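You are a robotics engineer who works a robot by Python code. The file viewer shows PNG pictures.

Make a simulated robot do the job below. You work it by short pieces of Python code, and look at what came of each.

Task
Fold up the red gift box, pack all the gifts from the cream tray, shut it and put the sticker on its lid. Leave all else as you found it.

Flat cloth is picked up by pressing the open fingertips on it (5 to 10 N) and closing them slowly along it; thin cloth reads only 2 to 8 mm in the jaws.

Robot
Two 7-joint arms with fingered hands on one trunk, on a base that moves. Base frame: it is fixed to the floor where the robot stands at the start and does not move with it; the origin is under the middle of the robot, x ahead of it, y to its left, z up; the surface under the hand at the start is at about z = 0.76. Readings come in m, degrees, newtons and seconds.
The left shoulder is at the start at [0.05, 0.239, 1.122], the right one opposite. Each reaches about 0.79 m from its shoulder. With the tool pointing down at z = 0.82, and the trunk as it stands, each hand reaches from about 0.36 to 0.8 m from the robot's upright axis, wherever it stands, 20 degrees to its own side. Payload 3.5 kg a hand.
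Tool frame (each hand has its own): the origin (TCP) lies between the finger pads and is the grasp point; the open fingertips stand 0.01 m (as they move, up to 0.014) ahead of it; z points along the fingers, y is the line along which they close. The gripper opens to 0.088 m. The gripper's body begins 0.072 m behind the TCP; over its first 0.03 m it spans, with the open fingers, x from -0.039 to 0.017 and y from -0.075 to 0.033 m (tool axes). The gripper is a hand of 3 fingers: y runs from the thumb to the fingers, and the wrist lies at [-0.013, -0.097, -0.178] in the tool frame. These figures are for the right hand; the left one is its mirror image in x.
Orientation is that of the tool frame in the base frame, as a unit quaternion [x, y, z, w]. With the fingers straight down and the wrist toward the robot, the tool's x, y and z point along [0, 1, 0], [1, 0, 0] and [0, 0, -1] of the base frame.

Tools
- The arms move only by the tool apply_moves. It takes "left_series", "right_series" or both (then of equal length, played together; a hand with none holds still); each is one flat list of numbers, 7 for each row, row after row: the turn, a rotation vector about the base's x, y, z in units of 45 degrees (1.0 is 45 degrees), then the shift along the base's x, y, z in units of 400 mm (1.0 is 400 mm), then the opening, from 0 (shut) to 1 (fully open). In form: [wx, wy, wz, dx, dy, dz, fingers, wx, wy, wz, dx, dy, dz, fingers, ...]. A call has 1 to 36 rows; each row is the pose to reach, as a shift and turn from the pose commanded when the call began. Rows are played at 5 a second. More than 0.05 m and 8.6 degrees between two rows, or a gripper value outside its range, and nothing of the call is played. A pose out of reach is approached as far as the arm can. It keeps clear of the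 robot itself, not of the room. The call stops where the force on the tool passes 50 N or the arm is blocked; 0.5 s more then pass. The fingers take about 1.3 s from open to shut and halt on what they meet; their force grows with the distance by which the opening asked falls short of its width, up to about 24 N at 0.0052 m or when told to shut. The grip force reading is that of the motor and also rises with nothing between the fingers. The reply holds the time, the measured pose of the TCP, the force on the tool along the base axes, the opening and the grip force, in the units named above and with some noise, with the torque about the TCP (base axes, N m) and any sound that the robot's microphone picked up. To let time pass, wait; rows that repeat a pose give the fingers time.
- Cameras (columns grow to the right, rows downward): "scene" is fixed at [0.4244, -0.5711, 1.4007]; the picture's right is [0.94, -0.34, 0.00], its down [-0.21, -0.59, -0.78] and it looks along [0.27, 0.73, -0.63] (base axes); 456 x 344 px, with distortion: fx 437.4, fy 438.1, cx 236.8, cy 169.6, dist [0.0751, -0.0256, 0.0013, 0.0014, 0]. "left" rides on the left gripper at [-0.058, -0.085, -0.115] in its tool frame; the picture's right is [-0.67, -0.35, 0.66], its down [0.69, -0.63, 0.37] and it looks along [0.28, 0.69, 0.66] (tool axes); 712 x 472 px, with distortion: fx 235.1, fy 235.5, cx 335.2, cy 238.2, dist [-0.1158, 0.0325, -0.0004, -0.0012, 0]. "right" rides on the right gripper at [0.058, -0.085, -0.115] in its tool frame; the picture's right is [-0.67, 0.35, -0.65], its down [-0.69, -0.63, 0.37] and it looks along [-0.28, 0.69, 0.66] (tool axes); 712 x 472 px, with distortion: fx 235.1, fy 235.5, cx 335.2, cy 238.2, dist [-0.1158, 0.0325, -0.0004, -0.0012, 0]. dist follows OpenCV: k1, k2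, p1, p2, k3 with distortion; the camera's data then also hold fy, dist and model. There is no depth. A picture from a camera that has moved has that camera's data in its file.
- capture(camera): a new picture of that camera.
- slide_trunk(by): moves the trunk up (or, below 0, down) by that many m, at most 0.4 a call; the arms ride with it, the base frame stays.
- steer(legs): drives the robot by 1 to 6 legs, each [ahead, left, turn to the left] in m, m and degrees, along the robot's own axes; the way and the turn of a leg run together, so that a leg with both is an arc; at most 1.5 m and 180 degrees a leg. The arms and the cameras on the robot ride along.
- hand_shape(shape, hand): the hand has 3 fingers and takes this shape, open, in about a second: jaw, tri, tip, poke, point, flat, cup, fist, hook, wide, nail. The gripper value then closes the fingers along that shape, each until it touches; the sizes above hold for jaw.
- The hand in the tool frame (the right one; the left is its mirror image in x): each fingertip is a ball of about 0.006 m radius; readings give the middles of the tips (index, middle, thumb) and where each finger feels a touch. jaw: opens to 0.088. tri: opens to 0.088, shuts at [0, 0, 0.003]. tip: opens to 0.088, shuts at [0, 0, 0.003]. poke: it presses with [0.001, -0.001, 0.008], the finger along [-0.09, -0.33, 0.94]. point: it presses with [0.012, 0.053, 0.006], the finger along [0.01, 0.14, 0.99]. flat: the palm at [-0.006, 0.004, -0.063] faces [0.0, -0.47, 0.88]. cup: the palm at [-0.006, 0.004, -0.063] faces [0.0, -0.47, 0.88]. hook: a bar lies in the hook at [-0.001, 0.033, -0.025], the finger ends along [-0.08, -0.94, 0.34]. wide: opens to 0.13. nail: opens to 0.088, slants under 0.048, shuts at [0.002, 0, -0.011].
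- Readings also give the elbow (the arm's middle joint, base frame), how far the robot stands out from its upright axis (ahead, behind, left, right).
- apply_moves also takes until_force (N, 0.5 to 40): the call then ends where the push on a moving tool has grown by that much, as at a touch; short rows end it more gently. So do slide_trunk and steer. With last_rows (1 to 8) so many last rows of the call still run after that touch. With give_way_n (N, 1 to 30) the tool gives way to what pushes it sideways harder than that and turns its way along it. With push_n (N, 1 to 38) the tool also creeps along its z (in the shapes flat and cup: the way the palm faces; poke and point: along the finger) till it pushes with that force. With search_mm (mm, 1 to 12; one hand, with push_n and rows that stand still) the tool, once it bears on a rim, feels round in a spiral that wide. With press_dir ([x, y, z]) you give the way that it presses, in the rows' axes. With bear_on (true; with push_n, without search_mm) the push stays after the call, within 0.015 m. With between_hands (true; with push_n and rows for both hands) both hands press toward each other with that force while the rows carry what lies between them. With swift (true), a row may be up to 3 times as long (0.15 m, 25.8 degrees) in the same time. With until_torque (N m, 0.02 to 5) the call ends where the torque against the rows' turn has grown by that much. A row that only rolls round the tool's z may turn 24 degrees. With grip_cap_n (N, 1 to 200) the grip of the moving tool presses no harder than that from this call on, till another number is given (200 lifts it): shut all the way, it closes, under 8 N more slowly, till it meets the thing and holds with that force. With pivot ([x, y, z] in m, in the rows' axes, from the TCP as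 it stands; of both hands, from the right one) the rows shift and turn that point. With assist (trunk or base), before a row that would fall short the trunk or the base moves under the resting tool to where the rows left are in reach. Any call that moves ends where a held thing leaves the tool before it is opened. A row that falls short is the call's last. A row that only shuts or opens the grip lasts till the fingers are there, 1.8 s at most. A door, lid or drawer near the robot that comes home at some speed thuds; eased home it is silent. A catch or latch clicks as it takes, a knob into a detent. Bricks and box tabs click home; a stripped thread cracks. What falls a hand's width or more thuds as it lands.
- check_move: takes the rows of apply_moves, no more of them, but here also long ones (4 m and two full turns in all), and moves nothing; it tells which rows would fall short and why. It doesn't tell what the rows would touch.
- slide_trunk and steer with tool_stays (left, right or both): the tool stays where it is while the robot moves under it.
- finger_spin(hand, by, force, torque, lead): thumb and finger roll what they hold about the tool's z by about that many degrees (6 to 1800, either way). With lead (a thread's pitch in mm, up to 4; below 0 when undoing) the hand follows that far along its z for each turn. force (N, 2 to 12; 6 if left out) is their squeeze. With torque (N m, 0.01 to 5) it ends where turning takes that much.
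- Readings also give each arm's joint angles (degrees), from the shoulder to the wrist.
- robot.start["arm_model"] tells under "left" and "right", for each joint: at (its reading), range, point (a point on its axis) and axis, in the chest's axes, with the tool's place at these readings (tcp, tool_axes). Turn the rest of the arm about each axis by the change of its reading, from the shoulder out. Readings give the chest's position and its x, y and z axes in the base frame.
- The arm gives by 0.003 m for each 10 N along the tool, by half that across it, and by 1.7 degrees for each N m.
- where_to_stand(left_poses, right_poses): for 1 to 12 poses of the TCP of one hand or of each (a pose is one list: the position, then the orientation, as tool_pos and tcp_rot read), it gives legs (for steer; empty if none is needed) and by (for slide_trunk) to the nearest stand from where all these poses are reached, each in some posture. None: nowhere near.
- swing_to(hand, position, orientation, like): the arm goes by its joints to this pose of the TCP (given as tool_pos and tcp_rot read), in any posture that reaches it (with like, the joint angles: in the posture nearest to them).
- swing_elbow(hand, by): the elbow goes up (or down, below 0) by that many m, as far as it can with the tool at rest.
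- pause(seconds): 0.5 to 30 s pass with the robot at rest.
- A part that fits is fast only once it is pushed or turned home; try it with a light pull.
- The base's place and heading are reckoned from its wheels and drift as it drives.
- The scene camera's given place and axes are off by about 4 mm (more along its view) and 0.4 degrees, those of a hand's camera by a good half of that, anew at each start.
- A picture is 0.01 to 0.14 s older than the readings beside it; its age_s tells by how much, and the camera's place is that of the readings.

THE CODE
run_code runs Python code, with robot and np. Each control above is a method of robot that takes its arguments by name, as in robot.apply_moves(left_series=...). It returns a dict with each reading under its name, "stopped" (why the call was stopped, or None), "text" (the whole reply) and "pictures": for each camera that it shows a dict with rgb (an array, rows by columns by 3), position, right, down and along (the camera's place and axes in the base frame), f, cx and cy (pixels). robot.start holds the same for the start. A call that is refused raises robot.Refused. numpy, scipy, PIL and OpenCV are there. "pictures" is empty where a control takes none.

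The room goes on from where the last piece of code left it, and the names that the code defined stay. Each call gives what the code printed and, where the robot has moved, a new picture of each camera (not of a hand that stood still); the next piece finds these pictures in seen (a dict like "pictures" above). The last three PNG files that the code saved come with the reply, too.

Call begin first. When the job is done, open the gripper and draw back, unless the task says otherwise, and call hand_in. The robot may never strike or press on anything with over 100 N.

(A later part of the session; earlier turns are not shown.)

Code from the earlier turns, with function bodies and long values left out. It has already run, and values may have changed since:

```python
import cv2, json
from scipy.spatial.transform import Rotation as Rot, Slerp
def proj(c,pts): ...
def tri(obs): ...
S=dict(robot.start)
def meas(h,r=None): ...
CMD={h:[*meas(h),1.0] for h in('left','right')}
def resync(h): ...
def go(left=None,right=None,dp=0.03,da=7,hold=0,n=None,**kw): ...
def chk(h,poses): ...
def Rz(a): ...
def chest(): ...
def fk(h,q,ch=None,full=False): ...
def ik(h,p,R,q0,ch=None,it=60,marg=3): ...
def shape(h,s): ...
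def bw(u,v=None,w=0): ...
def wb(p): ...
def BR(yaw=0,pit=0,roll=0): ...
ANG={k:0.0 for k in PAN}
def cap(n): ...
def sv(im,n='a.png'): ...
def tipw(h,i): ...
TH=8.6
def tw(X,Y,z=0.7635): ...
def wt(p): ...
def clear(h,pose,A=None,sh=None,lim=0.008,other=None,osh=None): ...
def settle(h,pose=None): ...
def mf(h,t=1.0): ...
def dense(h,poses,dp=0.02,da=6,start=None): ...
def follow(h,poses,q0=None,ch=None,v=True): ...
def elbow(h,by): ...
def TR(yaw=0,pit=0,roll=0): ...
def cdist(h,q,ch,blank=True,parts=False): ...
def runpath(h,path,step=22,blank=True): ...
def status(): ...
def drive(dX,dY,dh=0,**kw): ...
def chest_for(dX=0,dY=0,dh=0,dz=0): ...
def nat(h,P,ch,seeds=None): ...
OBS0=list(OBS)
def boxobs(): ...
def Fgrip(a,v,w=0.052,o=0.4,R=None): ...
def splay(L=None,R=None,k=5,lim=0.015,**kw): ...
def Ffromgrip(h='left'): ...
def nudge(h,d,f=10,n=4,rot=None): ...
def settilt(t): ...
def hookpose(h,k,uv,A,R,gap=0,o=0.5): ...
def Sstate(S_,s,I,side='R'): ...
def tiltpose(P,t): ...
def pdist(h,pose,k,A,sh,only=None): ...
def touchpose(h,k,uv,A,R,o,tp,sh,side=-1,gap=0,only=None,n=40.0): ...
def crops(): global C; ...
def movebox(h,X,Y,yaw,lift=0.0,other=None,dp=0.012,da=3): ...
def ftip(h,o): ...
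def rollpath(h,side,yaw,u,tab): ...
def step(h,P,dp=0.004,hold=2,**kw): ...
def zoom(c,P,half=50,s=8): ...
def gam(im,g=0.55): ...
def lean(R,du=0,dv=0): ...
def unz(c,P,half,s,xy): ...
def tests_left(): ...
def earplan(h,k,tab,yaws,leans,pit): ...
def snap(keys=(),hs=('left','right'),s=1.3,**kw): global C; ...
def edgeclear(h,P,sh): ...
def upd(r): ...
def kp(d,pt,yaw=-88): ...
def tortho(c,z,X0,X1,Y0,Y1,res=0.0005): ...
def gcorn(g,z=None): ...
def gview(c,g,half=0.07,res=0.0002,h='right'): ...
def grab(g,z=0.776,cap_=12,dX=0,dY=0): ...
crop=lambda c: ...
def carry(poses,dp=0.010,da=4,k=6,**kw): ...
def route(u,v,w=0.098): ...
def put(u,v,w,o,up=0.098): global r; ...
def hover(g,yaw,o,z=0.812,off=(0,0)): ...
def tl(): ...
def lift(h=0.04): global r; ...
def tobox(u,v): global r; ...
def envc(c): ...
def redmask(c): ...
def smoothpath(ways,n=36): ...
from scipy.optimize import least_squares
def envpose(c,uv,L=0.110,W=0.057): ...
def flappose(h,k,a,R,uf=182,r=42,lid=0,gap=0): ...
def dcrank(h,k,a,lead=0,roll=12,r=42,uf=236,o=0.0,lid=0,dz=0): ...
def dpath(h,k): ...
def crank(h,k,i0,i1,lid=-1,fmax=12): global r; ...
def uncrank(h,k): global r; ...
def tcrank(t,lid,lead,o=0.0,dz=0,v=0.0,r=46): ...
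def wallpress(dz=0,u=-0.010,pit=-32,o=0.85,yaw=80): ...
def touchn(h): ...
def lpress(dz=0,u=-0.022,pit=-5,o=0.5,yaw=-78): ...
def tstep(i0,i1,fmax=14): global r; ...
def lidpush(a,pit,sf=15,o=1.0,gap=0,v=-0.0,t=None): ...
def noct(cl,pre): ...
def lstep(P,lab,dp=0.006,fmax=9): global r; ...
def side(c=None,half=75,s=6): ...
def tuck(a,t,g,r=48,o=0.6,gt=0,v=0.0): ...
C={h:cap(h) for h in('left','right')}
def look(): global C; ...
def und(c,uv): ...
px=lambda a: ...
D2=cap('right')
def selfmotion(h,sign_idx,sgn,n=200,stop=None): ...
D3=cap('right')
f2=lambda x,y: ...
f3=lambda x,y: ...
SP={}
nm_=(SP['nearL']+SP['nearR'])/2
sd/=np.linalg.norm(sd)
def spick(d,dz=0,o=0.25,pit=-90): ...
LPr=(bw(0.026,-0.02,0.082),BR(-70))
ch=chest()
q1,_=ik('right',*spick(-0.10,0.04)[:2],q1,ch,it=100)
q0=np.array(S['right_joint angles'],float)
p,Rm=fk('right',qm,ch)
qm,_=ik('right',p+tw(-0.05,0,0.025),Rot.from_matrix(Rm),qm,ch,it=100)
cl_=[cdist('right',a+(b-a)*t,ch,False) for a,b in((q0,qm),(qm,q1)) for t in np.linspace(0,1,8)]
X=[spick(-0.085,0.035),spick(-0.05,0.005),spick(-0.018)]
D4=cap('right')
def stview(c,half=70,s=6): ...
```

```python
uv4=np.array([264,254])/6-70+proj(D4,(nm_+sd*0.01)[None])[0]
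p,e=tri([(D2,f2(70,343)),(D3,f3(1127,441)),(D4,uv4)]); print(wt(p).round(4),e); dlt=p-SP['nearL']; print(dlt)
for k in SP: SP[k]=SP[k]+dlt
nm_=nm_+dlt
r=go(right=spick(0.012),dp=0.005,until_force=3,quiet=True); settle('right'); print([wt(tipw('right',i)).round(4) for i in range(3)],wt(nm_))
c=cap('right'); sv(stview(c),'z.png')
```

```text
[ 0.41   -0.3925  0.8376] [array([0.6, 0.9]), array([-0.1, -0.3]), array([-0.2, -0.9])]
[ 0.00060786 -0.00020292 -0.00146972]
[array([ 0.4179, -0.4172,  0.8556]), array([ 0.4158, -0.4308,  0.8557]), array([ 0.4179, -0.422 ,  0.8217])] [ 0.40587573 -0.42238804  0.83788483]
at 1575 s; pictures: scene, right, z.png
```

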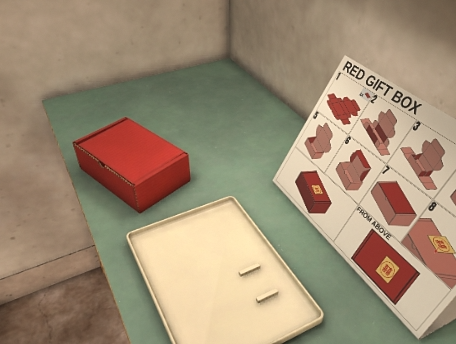

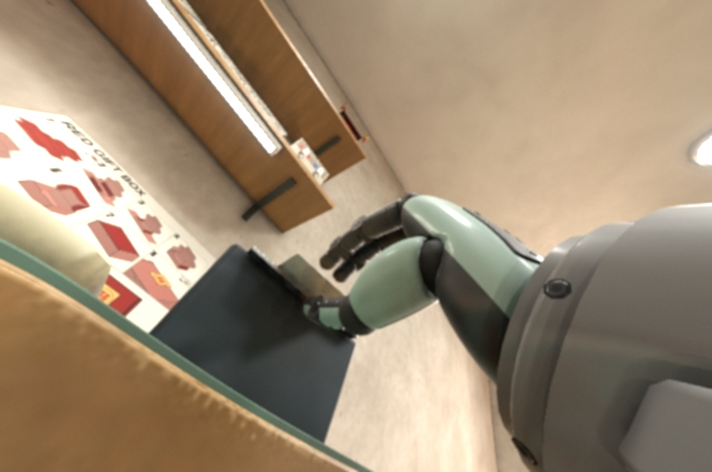

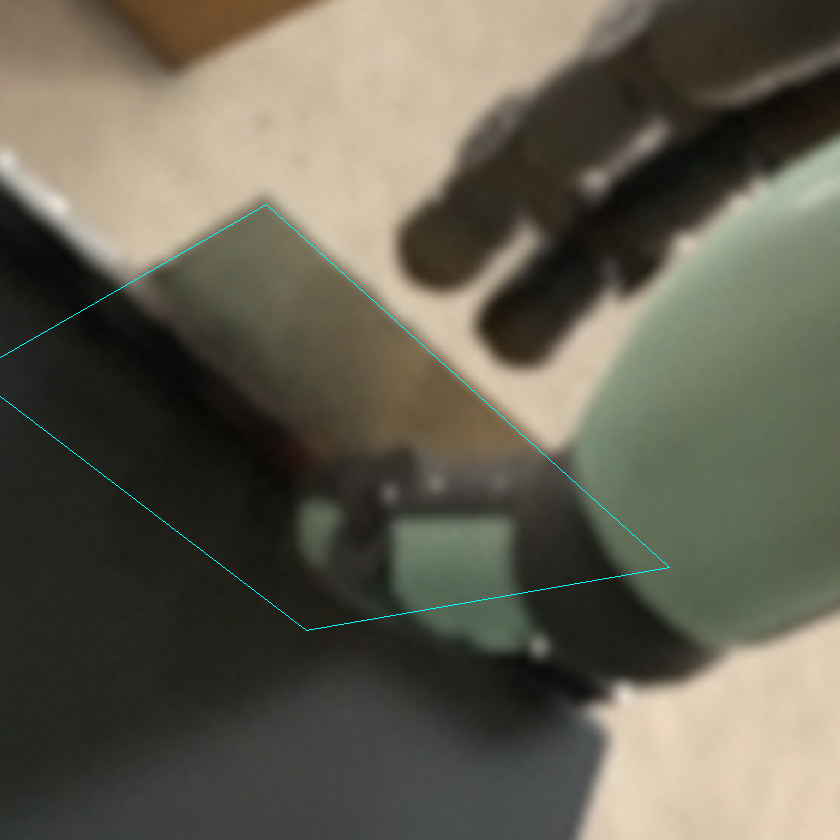

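```python
r=go(right=(None,None,0.0),n=6,hold=3,grip_cap_n=200); c0=cap('right'); print(mf('right'))
p0=CMD['right'][0].copy()
for d,dz in ((0.004,0.002),(0.010,0.004)):
    r=go(right=(p0-sd*d+[0,0,dz],None,0.0),dp=0.002,hold=1,until_force=8); print(Rz(-TH).apply(S['right_wrist_force']))
    if r['stopped']: break
c1=cap('right'); sv(np.hstack([stview(c0),stview(c1)]),'z.png')
```

```text
t=1577.9 stop=None
 r p=[0.4732, -0.3549, 0.8386] F=[-0.9, 0.1, 0.4] M=[0.02, -0.07, 0.02] op=0.006 gf=23.2 elb=[0.0133, -0.3913, 0.8029]
  right_touch: [[0.0064, 0.0032, 0.0026], [-0.0084, 0.003, 0.0015], [0.0016, 0.0024, 0.0001]] | right joints allow a turn about the tool's z of: [70.0, -230.0] | stops so far: 2
[0.01 0.22 0.6 ]
t=1579.9 stop=None
 r p=[0.4694, -0.3556, 0.8398] F=[0.8, -0.3, 0.0] M=[-0.03, -0.02, 0.0] op=0.0068 gf=24.4 elb=[0.0111, -0.3915, 0.8009]
  right_touch: [[0.0047, 0.0031, 0.0009], [-0.0075, 0.003, 0.0025], [0.0008, 0.0032, -0.0001]] | right joints allow a turn about the tool's z of: [70.0, -230.0] | stops so far: 2
[ 0.7461445  -0.41625519  0.        ]
t=1581.1 stop=None
 r p=[0.4636, -0.3568, 0.842] F=[0.1, -0.5, 0.2] M=[0.01, -0.06, 0.02] op=0.0068 gf=23.9 elb=[0.0052, -0.393, 0.8023]
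  right_touch: [[0.0048, 0.0026, 0.0012], [-0.0089, 0.0024, 0.0002], [0.0009, 0.0027, 0.0001]] | right joints allow a turn about the tool's z of: [70.0, -240.0] | stops so far: 2
[ 0.02410797 -0.50933172  0.2       ]
at 1581 s; pictures: scene, right, z.png
```

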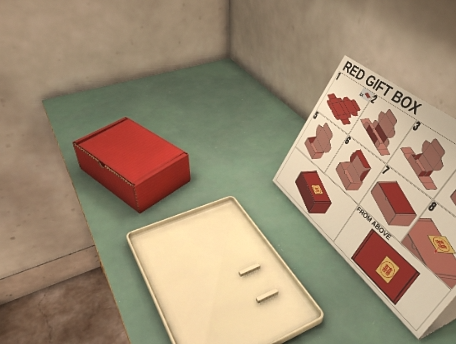

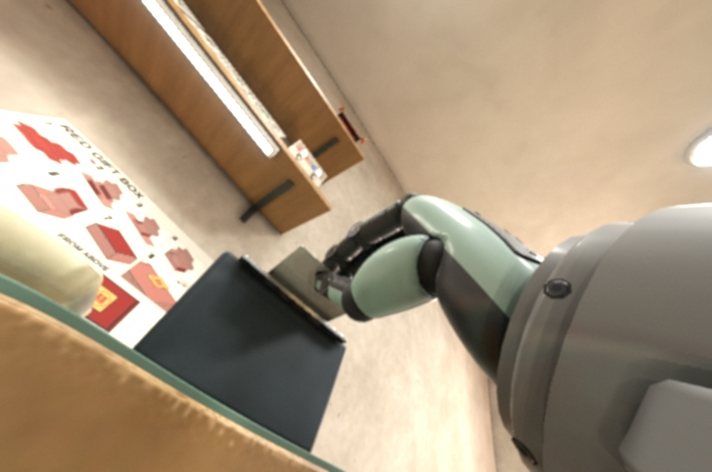

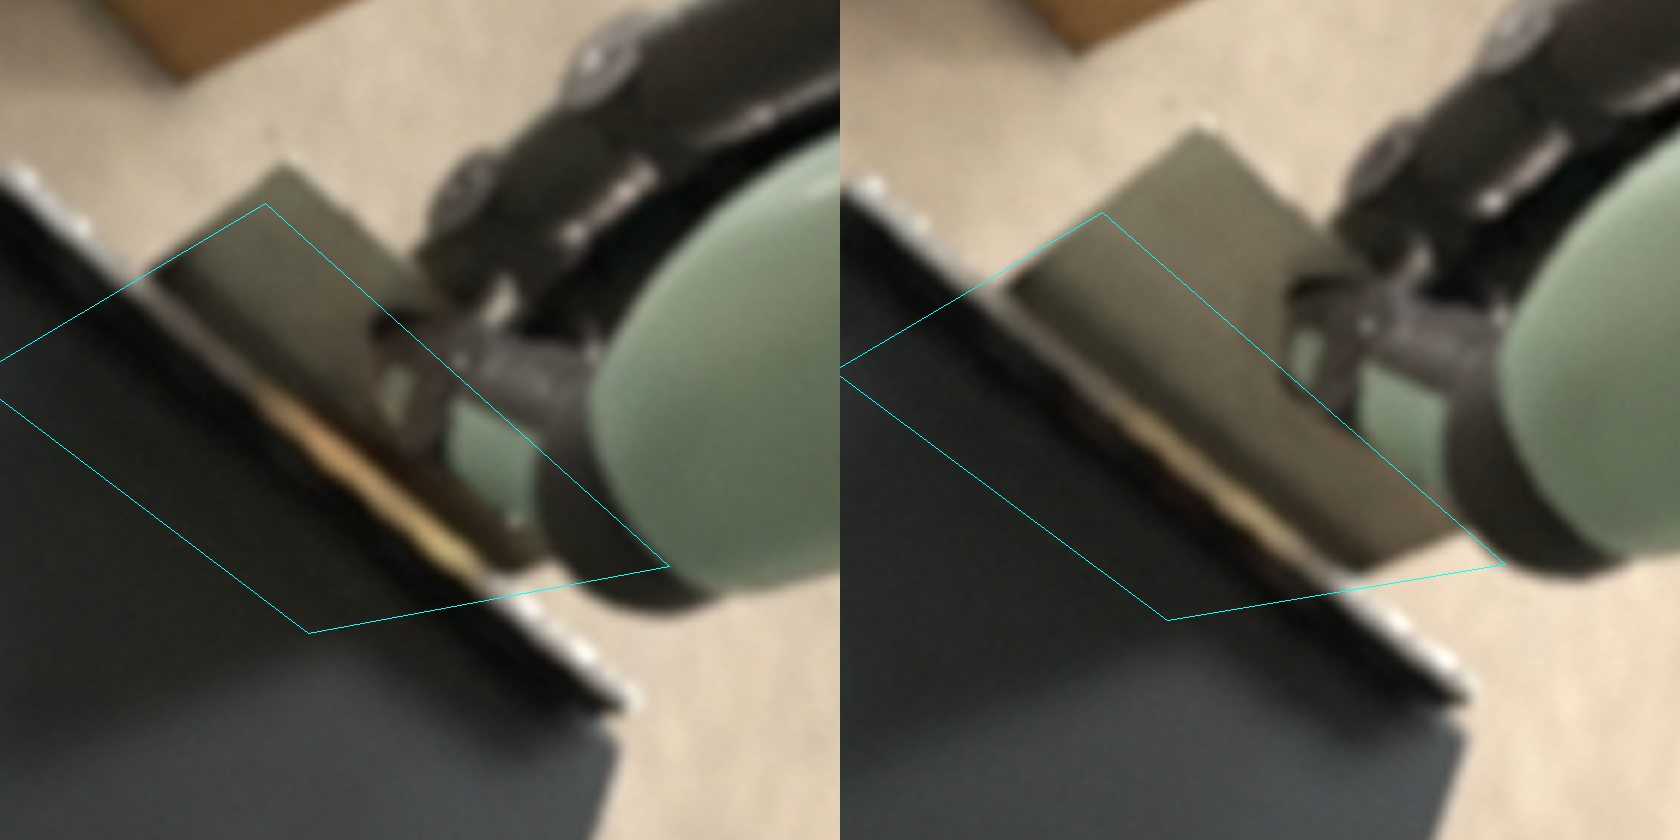

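```python
r=go(right=(p0-sd*0.03+[0,0,0.02],None,0.0),dp=0.003,hold=1,until_force=6)
if not r['stopped']: r=go(right=(p0-sd*0.05+[0,0,0.06],None,0.0),dp=0.006,hold=2,until_force=6)
c=cap('right'); print(S['right_fingertips']); sv(zoom(c,meas('right')[0]+sd*0.025,80,6),'z.png')
```

```text
t=1583.5 stop=None
 r p=[0.4457, -0.3577, 0.8583] F=[-0.4, -0.3, -0.6] M=[0.0, -0.01, -0.02] op=0.0065 gf=24.4 elb=[-0.0194, -0.3968, 0.8076]
  right_touch: [[0.0047, 0.0029, 0.0001], [-0.008, 0.0034, 0.0012], [0.0003, 0.0034, -0.0007]] | right joints allow a turn about the tool's z of: [60.0, -250.0] | stops so far: 2
t=1585.8 stop=None
 r p=[0.4239, -0.3558, 0.8985] F=[-0.3, -0.4, -0.7] M=[-0.03, -0.01, -0.02] op=0.0065 gf=24.0 elb=[-0.0428, -0.3977, 0.8135]
  right_touch: [[0.0047, 0.0021, 0.001], [-0.008, 0.0033, 0.001], [0.0012, 0.0027, -0.0007]] | right joints allow a turn about the tool's z of: [50.0, -140.0] | stops so far: 2
[[0.0049, 0.0053, 0.0012], [-0.0074, 0.007, 0.0019], [0.0005, -0.0013, -0.0005]]
at 1586 s; pictures: scene, right, z.png
```

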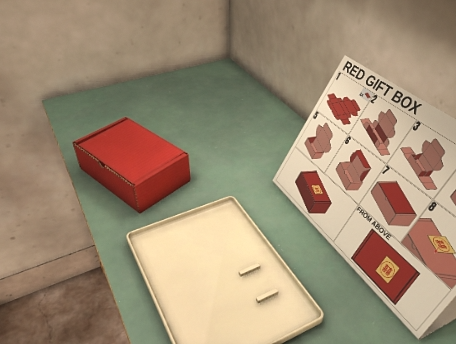

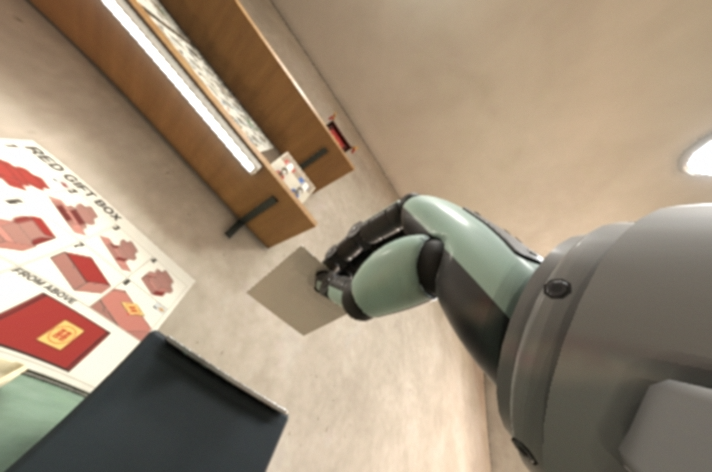

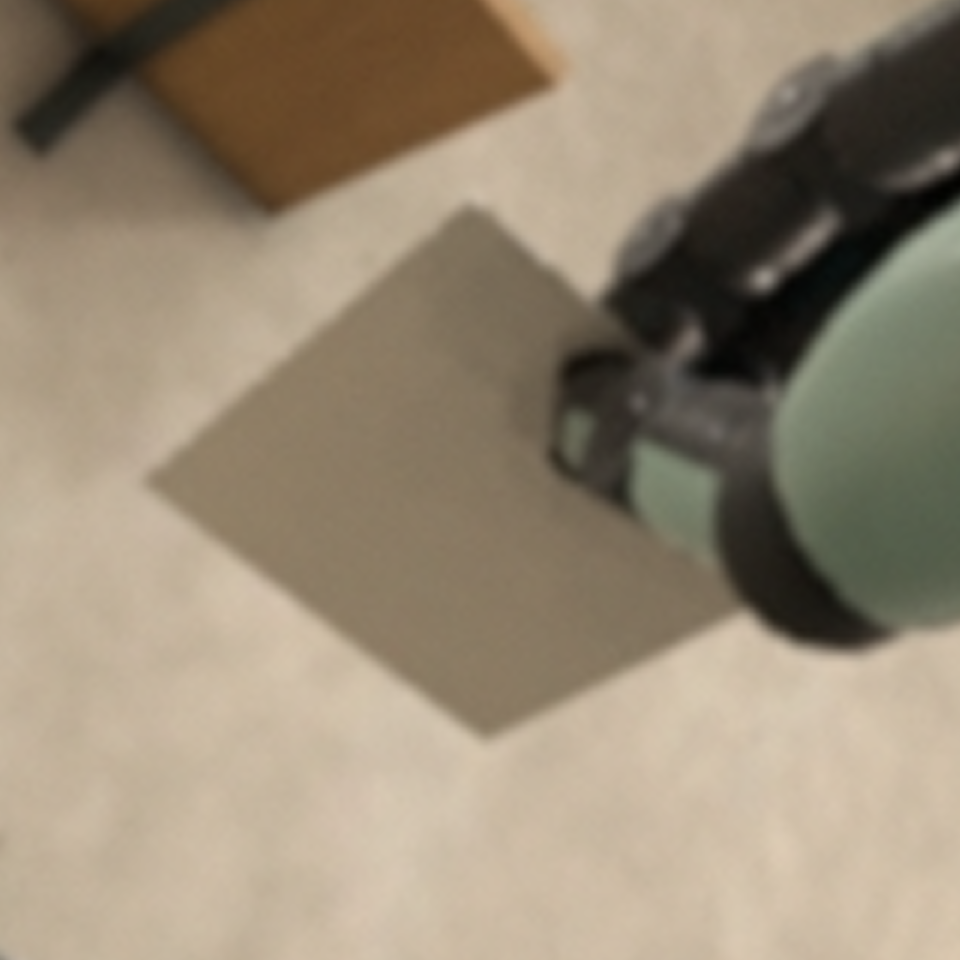

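```python
SL_,SW_=0.0715,0.0605
def stfit(c,cor,edges,x0=None):
    p,R=meas('right')
    loc=np.array([[SW_/2,0,0],[SW_/2,0,SL_],[-SW_/2,0,SL_],[-SW_/2,0,0]])  # nearL farL farR nearR (tool-like axes)
    def Pt(x): return Rot.from_rotvec(x[3:]).apply(loc)+x[:3]
    def res(x):
        W=p+R.apply(Pt(x)); U=und(c,proj(c,W))*235; e=[]
        for i,uv in cor.items(): e+=list(U[i]-und(c,[uv])[0]*235)
        for (i,j),uv in edges:
            a=und(c,[uv])[0]*235; d=U[j]-U[i]; d/=np.linalg.norm(d); e.append(d[0]*(a-U[i])[1]-d[1]*(a-U[i])[0])
        n=Rot.from_rotvec(x[3:]).apply([0,1,0]); e.append(700*(np.array([0,0.003,0.0005])-x[:3])@n)
        return np.array(e)
    s=least_squares(res,x0 if x0 is not None else np.r_[0,0.003,-0.011,0,0,0]); print('res',s.fun.round(1),'rot',np.degrees(s.x[3:]).round(1)); print((Pt(s.x)*1000).round(1)); return Pt(s.x)
uv0=proj(c,(meas('right')[0]+sd*0.025)[None])[0]; zz=lambda x,y:np.array([x,y])/6-80+uv0
STK=stfit(c,{0:zz(470,201),1:zz(145,482),2:zz(487,743)},[((2,3),zz(745,608)),((0,3),zz(610,318))])
```

```text
res [ 0.1 -0.4 -0.5  0.1  0.3 -0.4 -0.7 -0.4 -0.7] rot [12.3 -3.6 -0.3]
[[ 28.8   5.2  -5.2]
 [ 24.3 -10.   64.5]
 [-36.1  -9.3  60.8]
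 [-31.5   6.   -8.9]]
at 1586 s; pictures: none, as the robot has not moved
```

```python
def stpose(slope,gap=0.0,uc=0.0,vc=-0.0205,K=None,yaw=0):
    "tool pose that puts the sticker's far edge on its target line, sticker sloping by slope"
    K=STK if K is None else K
    f=(K[1]+K[2])/2; n=(K[0]+K[3])/2; ez=(f-n)/np.linalg.norm(f-n); ex=K[1]-K[2]; ex-=ez*(ex@ez); ex/=np.linalg.norm(ex); Rs=Rot.from_matrix(np.c_[ex,np.cross(ez,ex),ez])
    R=BR(yaw,-90+slope)*Rs.inv(); return (bw(uc+SL_/2,vc,LIDW(uc+SL_/2)+gap)-R.apply(f),R,0.0)
LIDW=lambda u:np.interp(u,[-65,69],[0.0705,0.0745])
for sl in (32,36,40): P=stpose(sl); print(sl,wb(P[0]).round(3),clear('right',P,dict(ANG,lid=92),'jaw',lim=0.015))
Pm=(tw(0.40,-0.28,0.93),TR(5,-68),0.0)
follow('right',[(CMD['right'][0]+[0,0,0.03],None,0.0),Pm]); r=chk('right',[(CMD['right'][0]+[0,0,0.03],None,0.0),Pm])
q=follow('right',[(CMD['right'][0]+[0,0,0.03],None,0.0),Pm],v=False)
for dX,dY,dh,dz in[(0.08,0,-5,0),(0.08,0.04,-5,-0.03),(0.08,0.06,0,-0.03)]:
    ch2=chest_for(dX,dY,dh,dz); p,Rm=fk('right',q,ch2); print((dX,dY,dh,dz),wt(p).round(2))
    q2=follow('right',[(p,Rot.from_matrix(Rm),0.0),stpose(36,0.06),stpose(36)],q0=q,ch=ch2); print(cdist('right',q2,ch2,False,True))
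```

```text
32 [-0.02  -0.019  0.103] {'F:thumb': 2, 'lid:thumb': 5, 'T:thumb': 5}
36 [-0.018 -0.019  0.107] {'F:thumb': 9, 'lid:thumb': 12, 'T:thumb': 12}
40 [-0.015 -0.019  0.11 ] {}
   [-13.  18.  28. 117.  30.  32. -21.] marg 27 elb [-0.04 -0.4   0.81] (0.11, 0.948)
   [  1.   2.  28. 134.  41. -24. -16.] marg 10 elb [-0.01 -0.29  0.77] (0.125, 0.846)
every row is in reach
right fingertips at the last pose, as now bent (base frame): [[0.439, -0.212, 0.935], [0.444, -0.224, 0.936], [0.437, -0.216, 0.929]]
(0.08, 0, -5, 0) [ 0.46 -0.33  0.93]
   [  1.   2.  28. 134.  41. -24. -16.] marg 10 elb [ 0.05 -0.29  0.77] (0.092, 0.855)
   [ 30. -20. -19.  96. -59. -23.  53.] marg 3 elb [ 0.12 -0.11  0.81] (0.092, 0.509)
   [ 27. -18. -19.  88. -91. -19.  85.] marg 5 elb [ 0.11 -0.12  0.8 ] (0.053, 0.509)
{'unit': -0.002, 'wall': 0.456, 'floor': 0.729, 'base': 0.429, 'torso': 0.05}
(0.08, 0.04, -5, -0.03) [ 0.46 -0.29  0.9 ]
   [  1.   2.  28. 134.  41. -24. -16.] marg 10 elb [ 0.05 -0.25  0.74] (0.067, 0.815)
   [ 28. -20. -16. 107. -33. -26.  27.] marg 3 elb [ 0.11 -0.07  0.77] (0.088, 0.509)
   [ 22. -20. -15. 100. -53. -14.  41.] marg 3 elb [ 0.09 -0.08  0.77] (0.053, 0.509)
{'unit': -0.002, 'wall': 0.456, 'floor': 0.696, 'base': 0.396, 'torso': 0.018}
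(0.08, 0.06, 0, -0.03) [ 0.48 -0.22  0.9 ]
   [  1.   2.  28. 134.  41. -24. -16.] marg 10 elb [ 0.06 -0.22  0.74] (0.055, 0.786)
   [ 23. -20. -10. 115. -20. -26.  12.] marg 3 elb [ 0.09 -0.05  0.77] (0.089, 0.509)
   [ 17. -20. -10. 108. -28. -12.  15.] marg 3 elb [ 0.07 -0.06  0.76] (0.053, 0.509)
{'unit': -0.002, 'wall': 0.456, 'floor': 0.691, 'base': 0.391, 'torso': 0.001}
at 1586 s; pictures: scene
```

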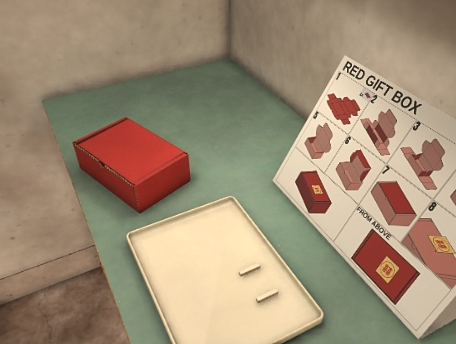

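```python
Pm=(tw(0.46,-0.28,0.93),TR(8,-62),0.0)
X=[(CMD['right'][0]+[0,0,0.03],None,0.0),Pm]; follow('right',X)
splay(R=dense('right',X,dp=0.012,da=3),k=8); status()
SM=selfmotion('right',1,1,n=70,stop=lambda q,pts: pts[3][2]>1.05)
for q in SM[::8]+[SM[-1]]: print(q.round(),wt(fk('right',q,chest(),True)[2][3]).round(2))
```

```text
[-13.  18.  28. 117.  30.  32. -21.] marg 27 elb [-0.04 -0.4   0.81] (0.11, 0.948)
   [ 13.   9.  31. 125.  42. -36.  -9.] marg 19 elb [ 0.07 -0.29  0.77] (0.104, 0.859)
t=1590.6 stop=None
 r p=[0.4992, -0.2081, 0.9317] F=[0.2, 0.0, -0.6] M=[0.01, 0.0, -0.03] op=0.0057 gf=23.8 elb=[0.063, -0.3023, 0.7744]
  right_touch: [[0.005, 0.0032, 0.0009], [-0.0082, 0.0035, 0.0007], [0.0008, 0.003, 0.0006]] | right joints allow a turn about the tool's z of: [20.0, -90.0] | stops so far: 2
{'right': (0.105, 0.87)}
left [0.213 0.223 0.874] [ 68.  70. -55. 138.  78. -89.  90.] {'unit': -0.052, 'wall': 0.064, 'floor': 0.865, 'base': 0.595, 'torso': 0.171, 'blank': 0.107}
right [ 0.462 -0.28   0.932] [ 12.  11.  30. 125.  41. -35.  -7.] {'unit': 0.085, 'wall': 0.842, 'floor': 0.706, 'base': 0.418, 'torso': 0.112, 'blank': 0.235}
[ 12.  11.  30. 125.  41. -35.  -7.] [ 0.02 -0.31  0.78]
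[  8.  19.  25. 125.  28. -30.  10.] [ 0.01 -0.35  0.79]
[  5.  26.  21. 125.  15. -28.  27.] [ 0.01 -0.39  0.8 ]
[  3.  32.  17. 125.   1. -27.  45.] [ 0.01 -0.42  0.82]
[  1.  39.  13. 125. -11. -29.  64.] [ 0.02 -0.45  0.84]
[ -1.  48.   9. 124. -22. -34.  83.] [ 0.02 -0.48  0.87]
[ -2.  58.   4. 124. -29. -41. 101.] [ 0.04 -0.5   0.91]
[ -2.  69.  -3. 124. -31. -50. 119.] [ 0.06 -0.52  0.96]
[  1.  81. -12. 124. -30. -61. 134.] [ 0.08 -0.53  1.01]
[  6.  89. -22. 125. -28. -68. 143.] [ 0.1  -0.53  1.05]
at 1591 s; pictures: scene, right
```

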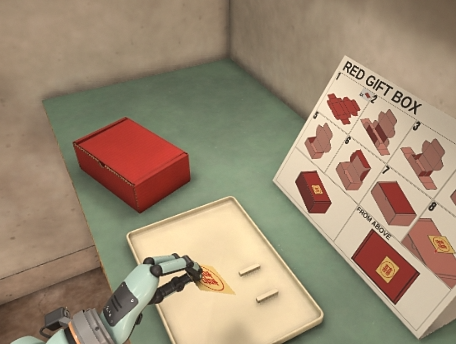

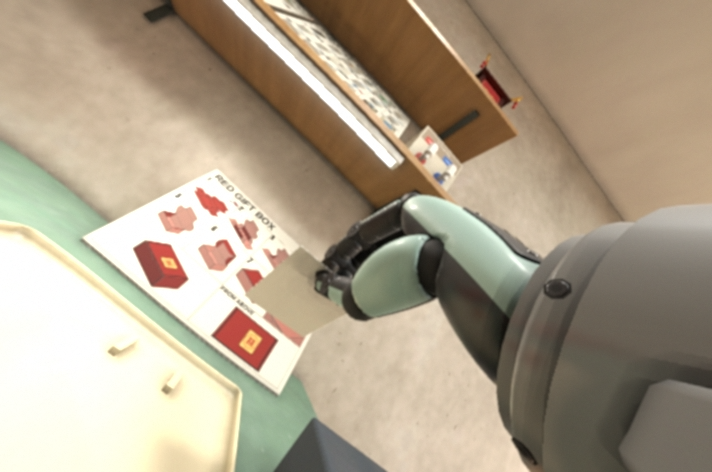

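```python
OBS=list(OBS0)
Plow=(bw(-0.04,-0.0205,0.09),BR(0,-42),0.4)
for qi in (40,52,64):
  for dX,dY,dh,dz in[(0.08,0,-5,0),(0.07,-0.02,0,0),(0.08,0.0,0,0.03)]:
    ch2=chest_for(dX,dY,dh,dz); q=SM[qi]; p,Rm=fk('right',q,ch2); out=[]
    X=[(p,Rot.from_matrix(Rm),0.0),stpose(36,0.06),stpose(36),Plow]
    for i in (3,4):
        q2=follow('right',X[:i],q0=q,ch=ch2,v=False); out.append(None if q2 is None else (q2.round(),cdist('right',q2,ch2,False,True)['torso']))
    b=nat('left',LPr,ch2); print(qi,(dX,dY,dh,dz),out,b and (round(b[0]),int(b[1][3])))
```

```text
40 (0.08, 0, -5, 0) [(array([ 39.,   2., -40.,  89., -63., -48.,  97.]), 0.157), (array([ 37.,  -5., -33.,  99., -22., -66.,  61.]), 0.125)] (60, 67)
40 (0.07, -0.02, 0, 0) [(array([ 39.,   4., -37.,  89., -62., -50.,  98.]), 0.167), (array([ 37.,  -4., -30.,  99., -23., -67.,  62.]), 0.133)] (50, 52)
40 (0.08, 0.0, 0, 0.03) [(array([ 33.,   4., -37.,  90., -70., -47., 102.]), 0.153), (array([ 31.,  -3., -30., 101., -27., -62.,  61.]), 0.117)] (51, 55)
52 (0.08, 0, -5, 0) [(array([ 47.,  10., -51.,  89., -51., -62., 107.]), 0.207), (array([ 45.,   5., -43.,  99., -14., -76.,  76.]), 0.183)] (60, 67)
52 (0.07, -0.02, 0, 0) [(array([ 46.,  12., -48.,  89., -50., -64., 107.]), 0.217), (array([ 44.,   6., -40.,  99., -15., -78.,  77.]), 0.192)] (50, 52)
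52 (0.08, 0.0, 0, 0.03) [(array([ 41.,  14., -49.,  90., -56., -63., 111.]), 0.207), (array([ 39.,   8., -41., 101., -19., -74.,  78.]), 0.183)] (51, 55)
64 (0.08, 0, -5, 0) [(array([ 53.,  15., -59.,  90., -42., -71., 114.]), 0.231), (array([ 51.,  11., -50., 100.,  -8., -83.,  87.]), 0.215)] (60, 67)
64 (0.07, -0.02, 0, 0) [(array([ 52.,  17., -57.,  90., -41., -73., 114.]), 0.242), (array([ 50.,  13., -47., 100.,  -8., -85.,  88.]), 0.223)] (50, 52)
64 (0.08, 0.0, 0, 0.03) [(array([ 47.,  19., -57.,  90., -46., -73., 118.]), 0.237), (array([ 45.,  15., -49., 102., -12., -82.,  90.]), 0.224)] (51, 55)
at 1591 s; pictures: none, as the robot has not moved
```

```python
elbow('right',0.19); resync('right'); print(S['right_opening'])
drive(0.08,0,-3); status()
XL=[(tw(0.36,0.26,0.93),TR(-30),0.0),(bw(0.0,0.15,0.13),BR(-70),0.0)]
follow('left',XL); splay(L=dense('left',XL,dp=0.025),k=6,lim=0.03,quiet=True); settle('left'); upd(robot.pause(seconds=0.5))
ANG.update(lid=92,T=89,B=89.5,F=90.5)
im=snap(hs=('left',)); sv(im,'ov.png')
```

```text
t=1592.5 stop=None
 r p=[0.4993, -0.2083, 0.9305] F=[-0.4, -0.1, 0.9] M=[0.01, -0.01, -0.01] op=0.0057 gf=23.5 elb=[0.1365, -0.51, 0.9691]
  right_touch: [[0.0053, 0.003, 0.0007], [-0.008, 0.0032, 0.0013], [0.0007, 0.0022, 0.0011]] | stops so far: 2
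[-1.6, 71.0, -4.1, 124.4, -30.7, -52.0, 120.2] (0.105, 0.897)
0.0057
None robot [-0.089 -0.043] 14.4 ['stops so far: 2']
left [0.307 0.201 0.875] [ 68.  70. -55. 138.  77. -89.  90.] {'unit': 0.108, 'wall': 0.071, 'floor': 0.865, 'base': 0.595, 'torso': 0.169, 'blank': 0.072}
right [ 0.527 -0.315  0.931] [ -2.  71.  -4. 124. -30. -52. 120.] {'unit': 0.021, 'wall': 0.866, 'floor': 0.878, 'base': 0.614, 'torso': 0.307, 'blank': 0.234}
   [ 70.  77. -46. 118. 103. -71.  34.] marg 26 elb [-0.02  0.49  1.08] (0.257, 0.069)
   [ 71.  61. -45.  83. 121. -79. -10.] marg 43 elb [0.05 0.47 1.03] (0.213, 0.105)
fit [0.4704 0.239  0.7635] 28.58 {} gain 367
at 1599 s; pictures: scene, right, left, ov.png
```

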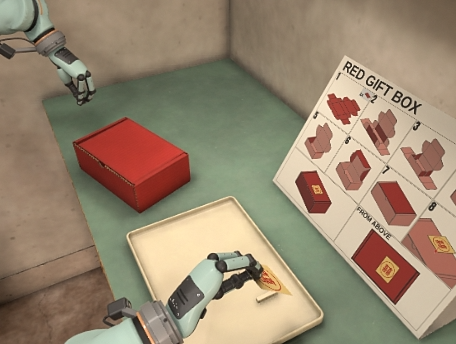

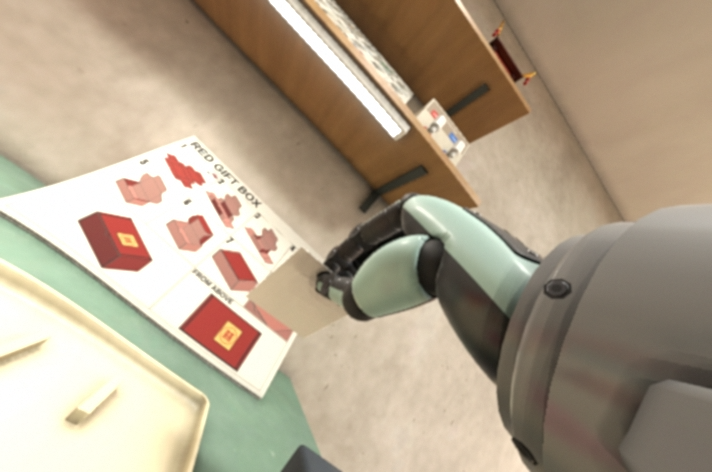

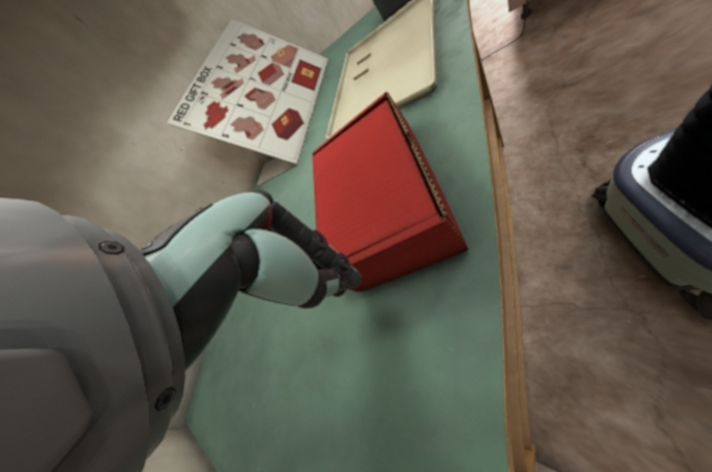

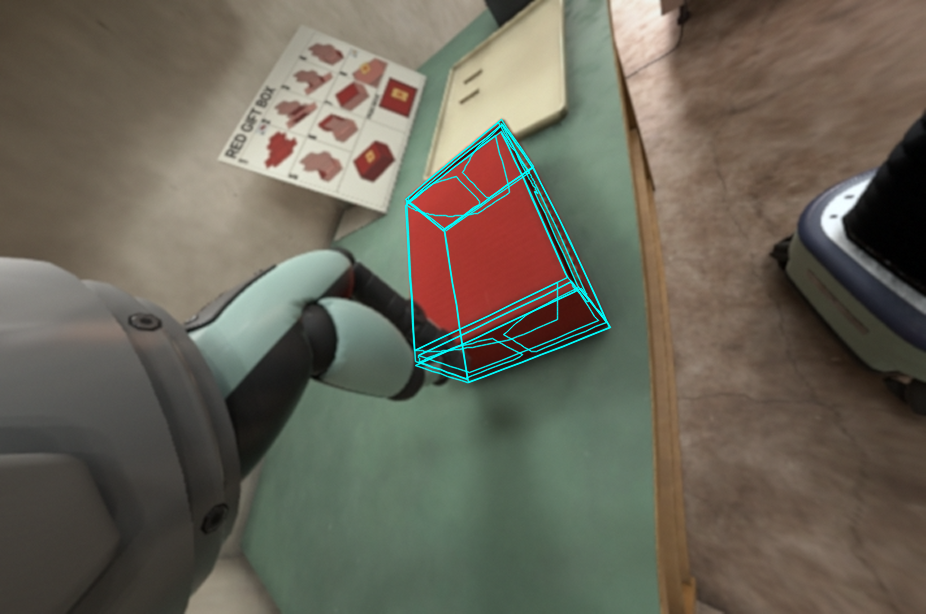

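```python
go(left=(None,None,1.0),hold=5,quiet=True); shape('left','poke'); print(S['left_fingertips'])
X=[(tw(0.50,-0.10,0.935),TR(14,-64),0.0),stpose(36,0.06),stpose(36,0.015)]
follow('right',X); print([c_ for c_ in [clear('right',P,None,'jaw',other=CMD['left'],osh='poke') for P in dense('right',X)] if c_]); r=chk('right',X)
splay(R=dense('right',X,dp=0.014,da=3),k=12); settle('right'); upd(robot.pause(seconds=0.5))
im=snap(); sv(im,'ov.png'); c=C['right']
sv(np.hstack([zoom(c,meas('right')[0]+meas('right')[1].apply([0,0,0.025]),80,5),zoom(C['left'],bw(0,-0.02,0.09),80,5)]),'z.png')
```

```text
[[-0.001, 0.0063, 0.0037], [0.0088, -0.0025, -0.0383], [-0.0102, 0.002, -0.0327]]
   [ 29.  48. -33. 129. -25. -68.  98.] marg 15 elb [ 0.27 -0.39  0.87] (0.085, 0.728)
   [ 52.  15. -50.  99. -36. -70.  99.] marg 38 elb [ 0.29 -0.18  0.85] (0.045, 0.507)
   [ 49.  15. -53.  93. -44. -68. 107.] marg 38 elb [ 0.28 -0.19  0.84] (0.042, 0.507)
[]
every row is in reach
right fingertips at the last pose, as now bent (base frame): [[0.465, 0.22, 0.89], [0.473, 0.21, 0.89], [0.464, 0.215, 0.884]]
  elbow up right [0.3542, -0.3055, 0.9252]
  elbow up right [0.3787, -0.1573, 0.991]
t=1615.4 stop=None
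 r p=[0.4652, 0.217, 0.8832] F=[-0.5, -0.4, 0.1] M=[0.02, 0.03, 0.05] op=0.006 gf=24.1 elb=[0.375, -0.1528, 0.9743]
  right_touch: [[0.0039, 0.0031, -0.0003], [-0.0088, 0.0024, 0.0009], [-0.0002, 0.0034, 0.0012]] | right joints allow a turn about the tool's z of: [80.0, -150.0] | stops so far: 2
{'right': (0.055, 0.508)}
fit [0.4704 0.2389 0.7635] 28.63 {} gain 10
at 1617 s; pictures: scene, right, ov.png, z.png
```

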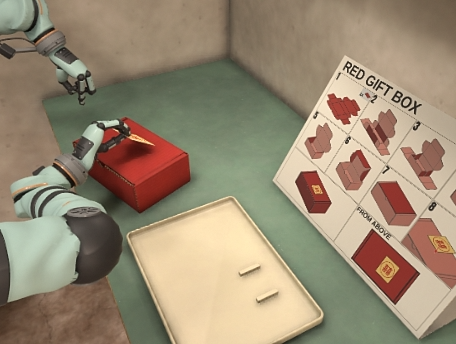

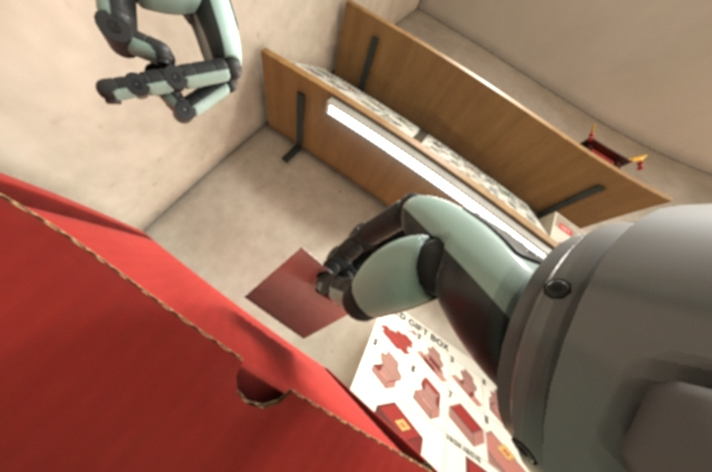

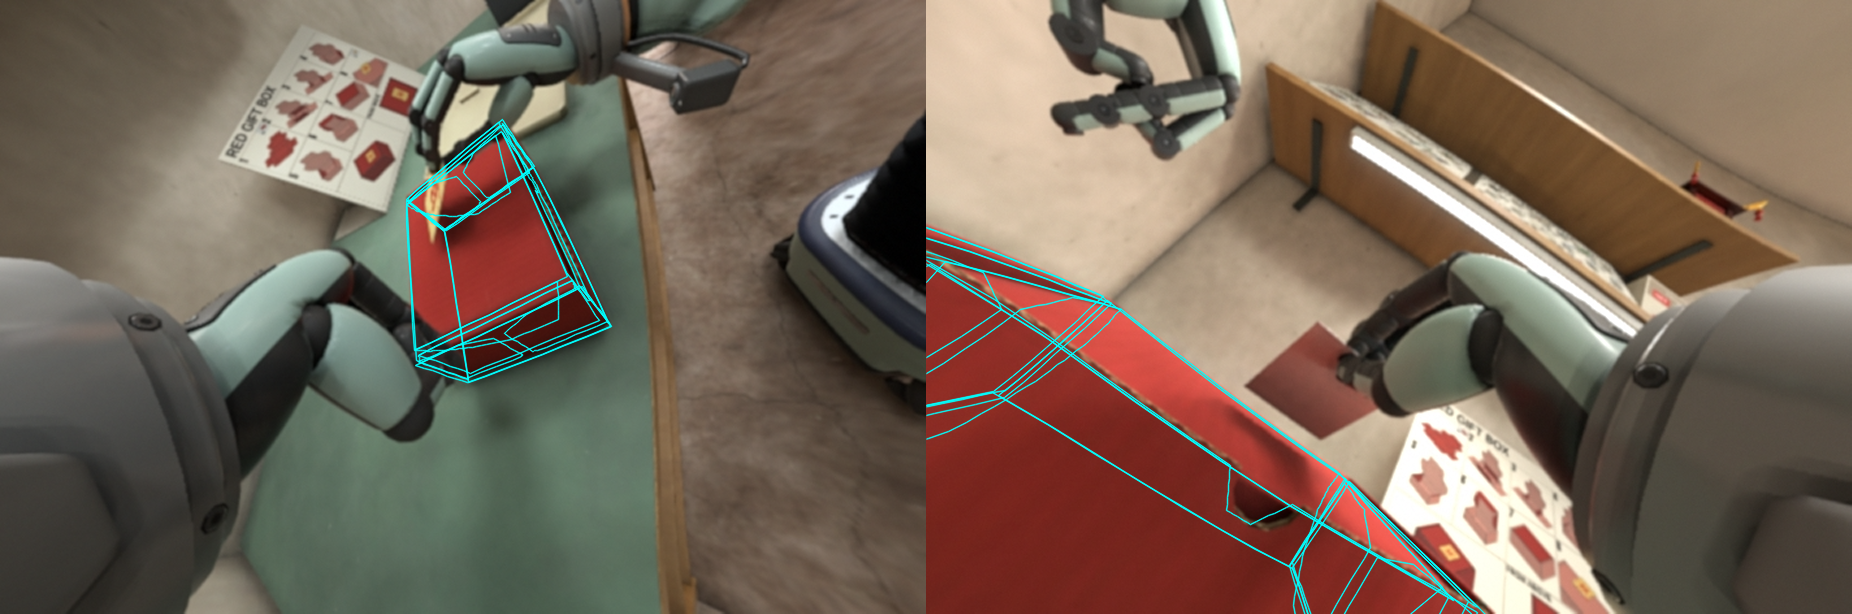

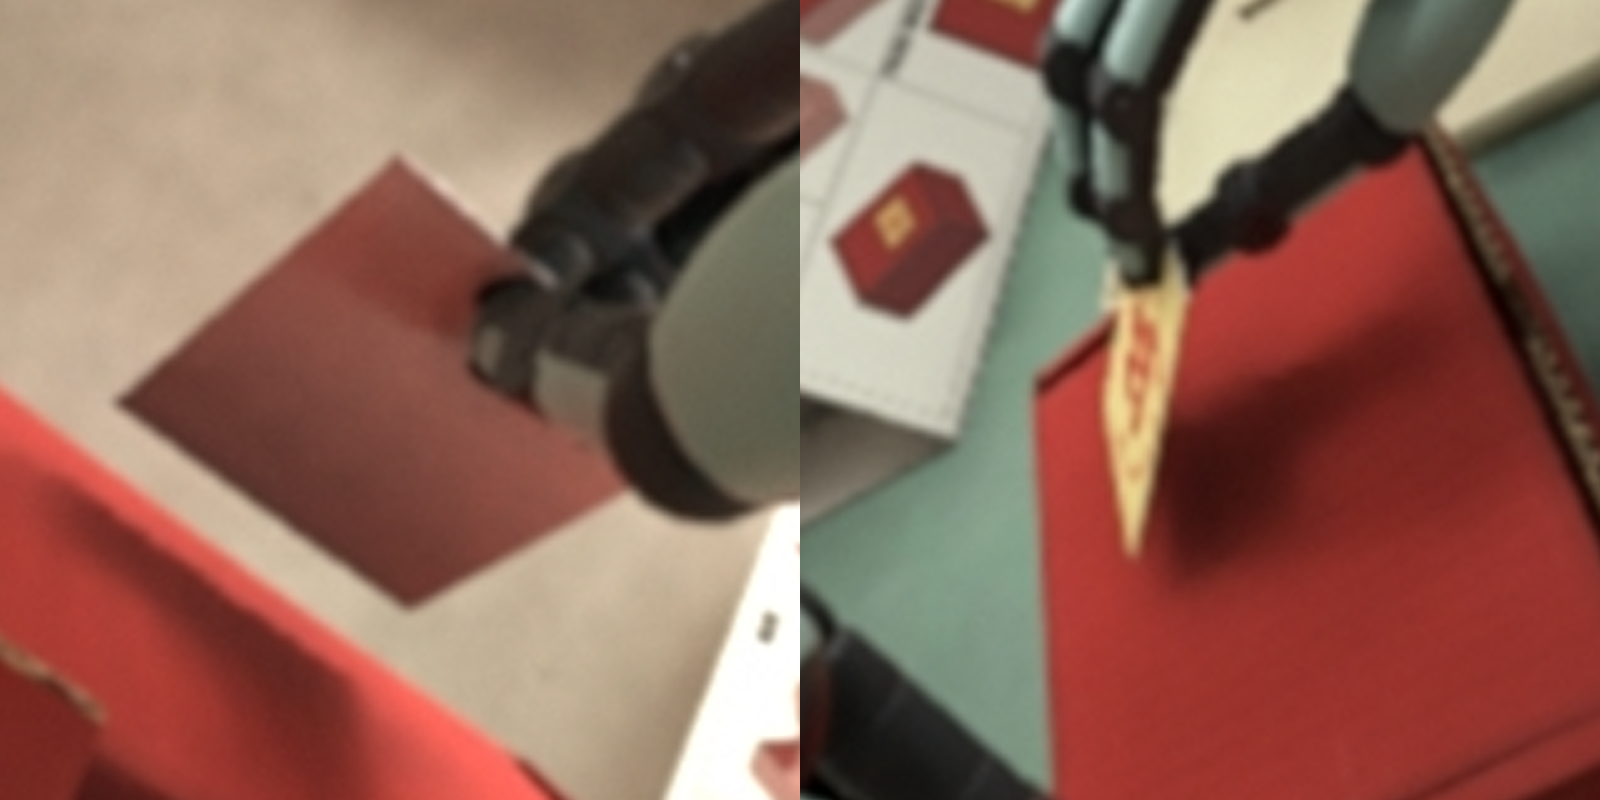

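```python
C={h:cap(h) for h in ('left','right','scene')}
def stworld(K=None):
    p,R=meas('right'); return p+R.apply(STK if K is None else K)
def tgt(uc=0,vc=-0.0205):
    return np.array([bw(uc+a*SL_/2,vc+b*SW_/2,LIDW(uc+a*SL_/2)) for a,b in((-1,1),(1,1),(1,-1),(-1,-1))])
def ovl(c,s=2,st=True):
    im=cv2.resize(np.ascontiguousarray(c['rgb']),None,fx=s,fy=s,interpolation=cv2.INTER_CUBIC)
    for W,col in ([(stworld(),(0,255,0))] if st else [])+[(tgt(),(0,255,255))]:
        pts=np.concatenate([np.linspace(W[i],W[(i+1)%4],8) for i in range(4)])
        for q in proj(c,pts): cv2.circle(im,(int((q[0]+.5)*s),int((q[1]+.5)*s)),1,col,-1)
    return im
sv(ovl(C['left']),'a.png'); sv(ovl(C['right']),'b.png'); sv(ovl(C['scene'],3),'c.png')
print(wb(stworld())*1000); print(LIDW(np.array([-0.036,0.036])))
```

```text
[[-23.70032521   8.75733973 128.88662366]
 [ 33.83213079   8.32272061  86.43573895]
 [ 33.61527553 -52.17601511  86.76123727]
 [-23.91718047 -51.741396   129.21212198]]
[0.07243922 0.07244137]
at 1617 s; pictures: a.png, b.png, c.png
```

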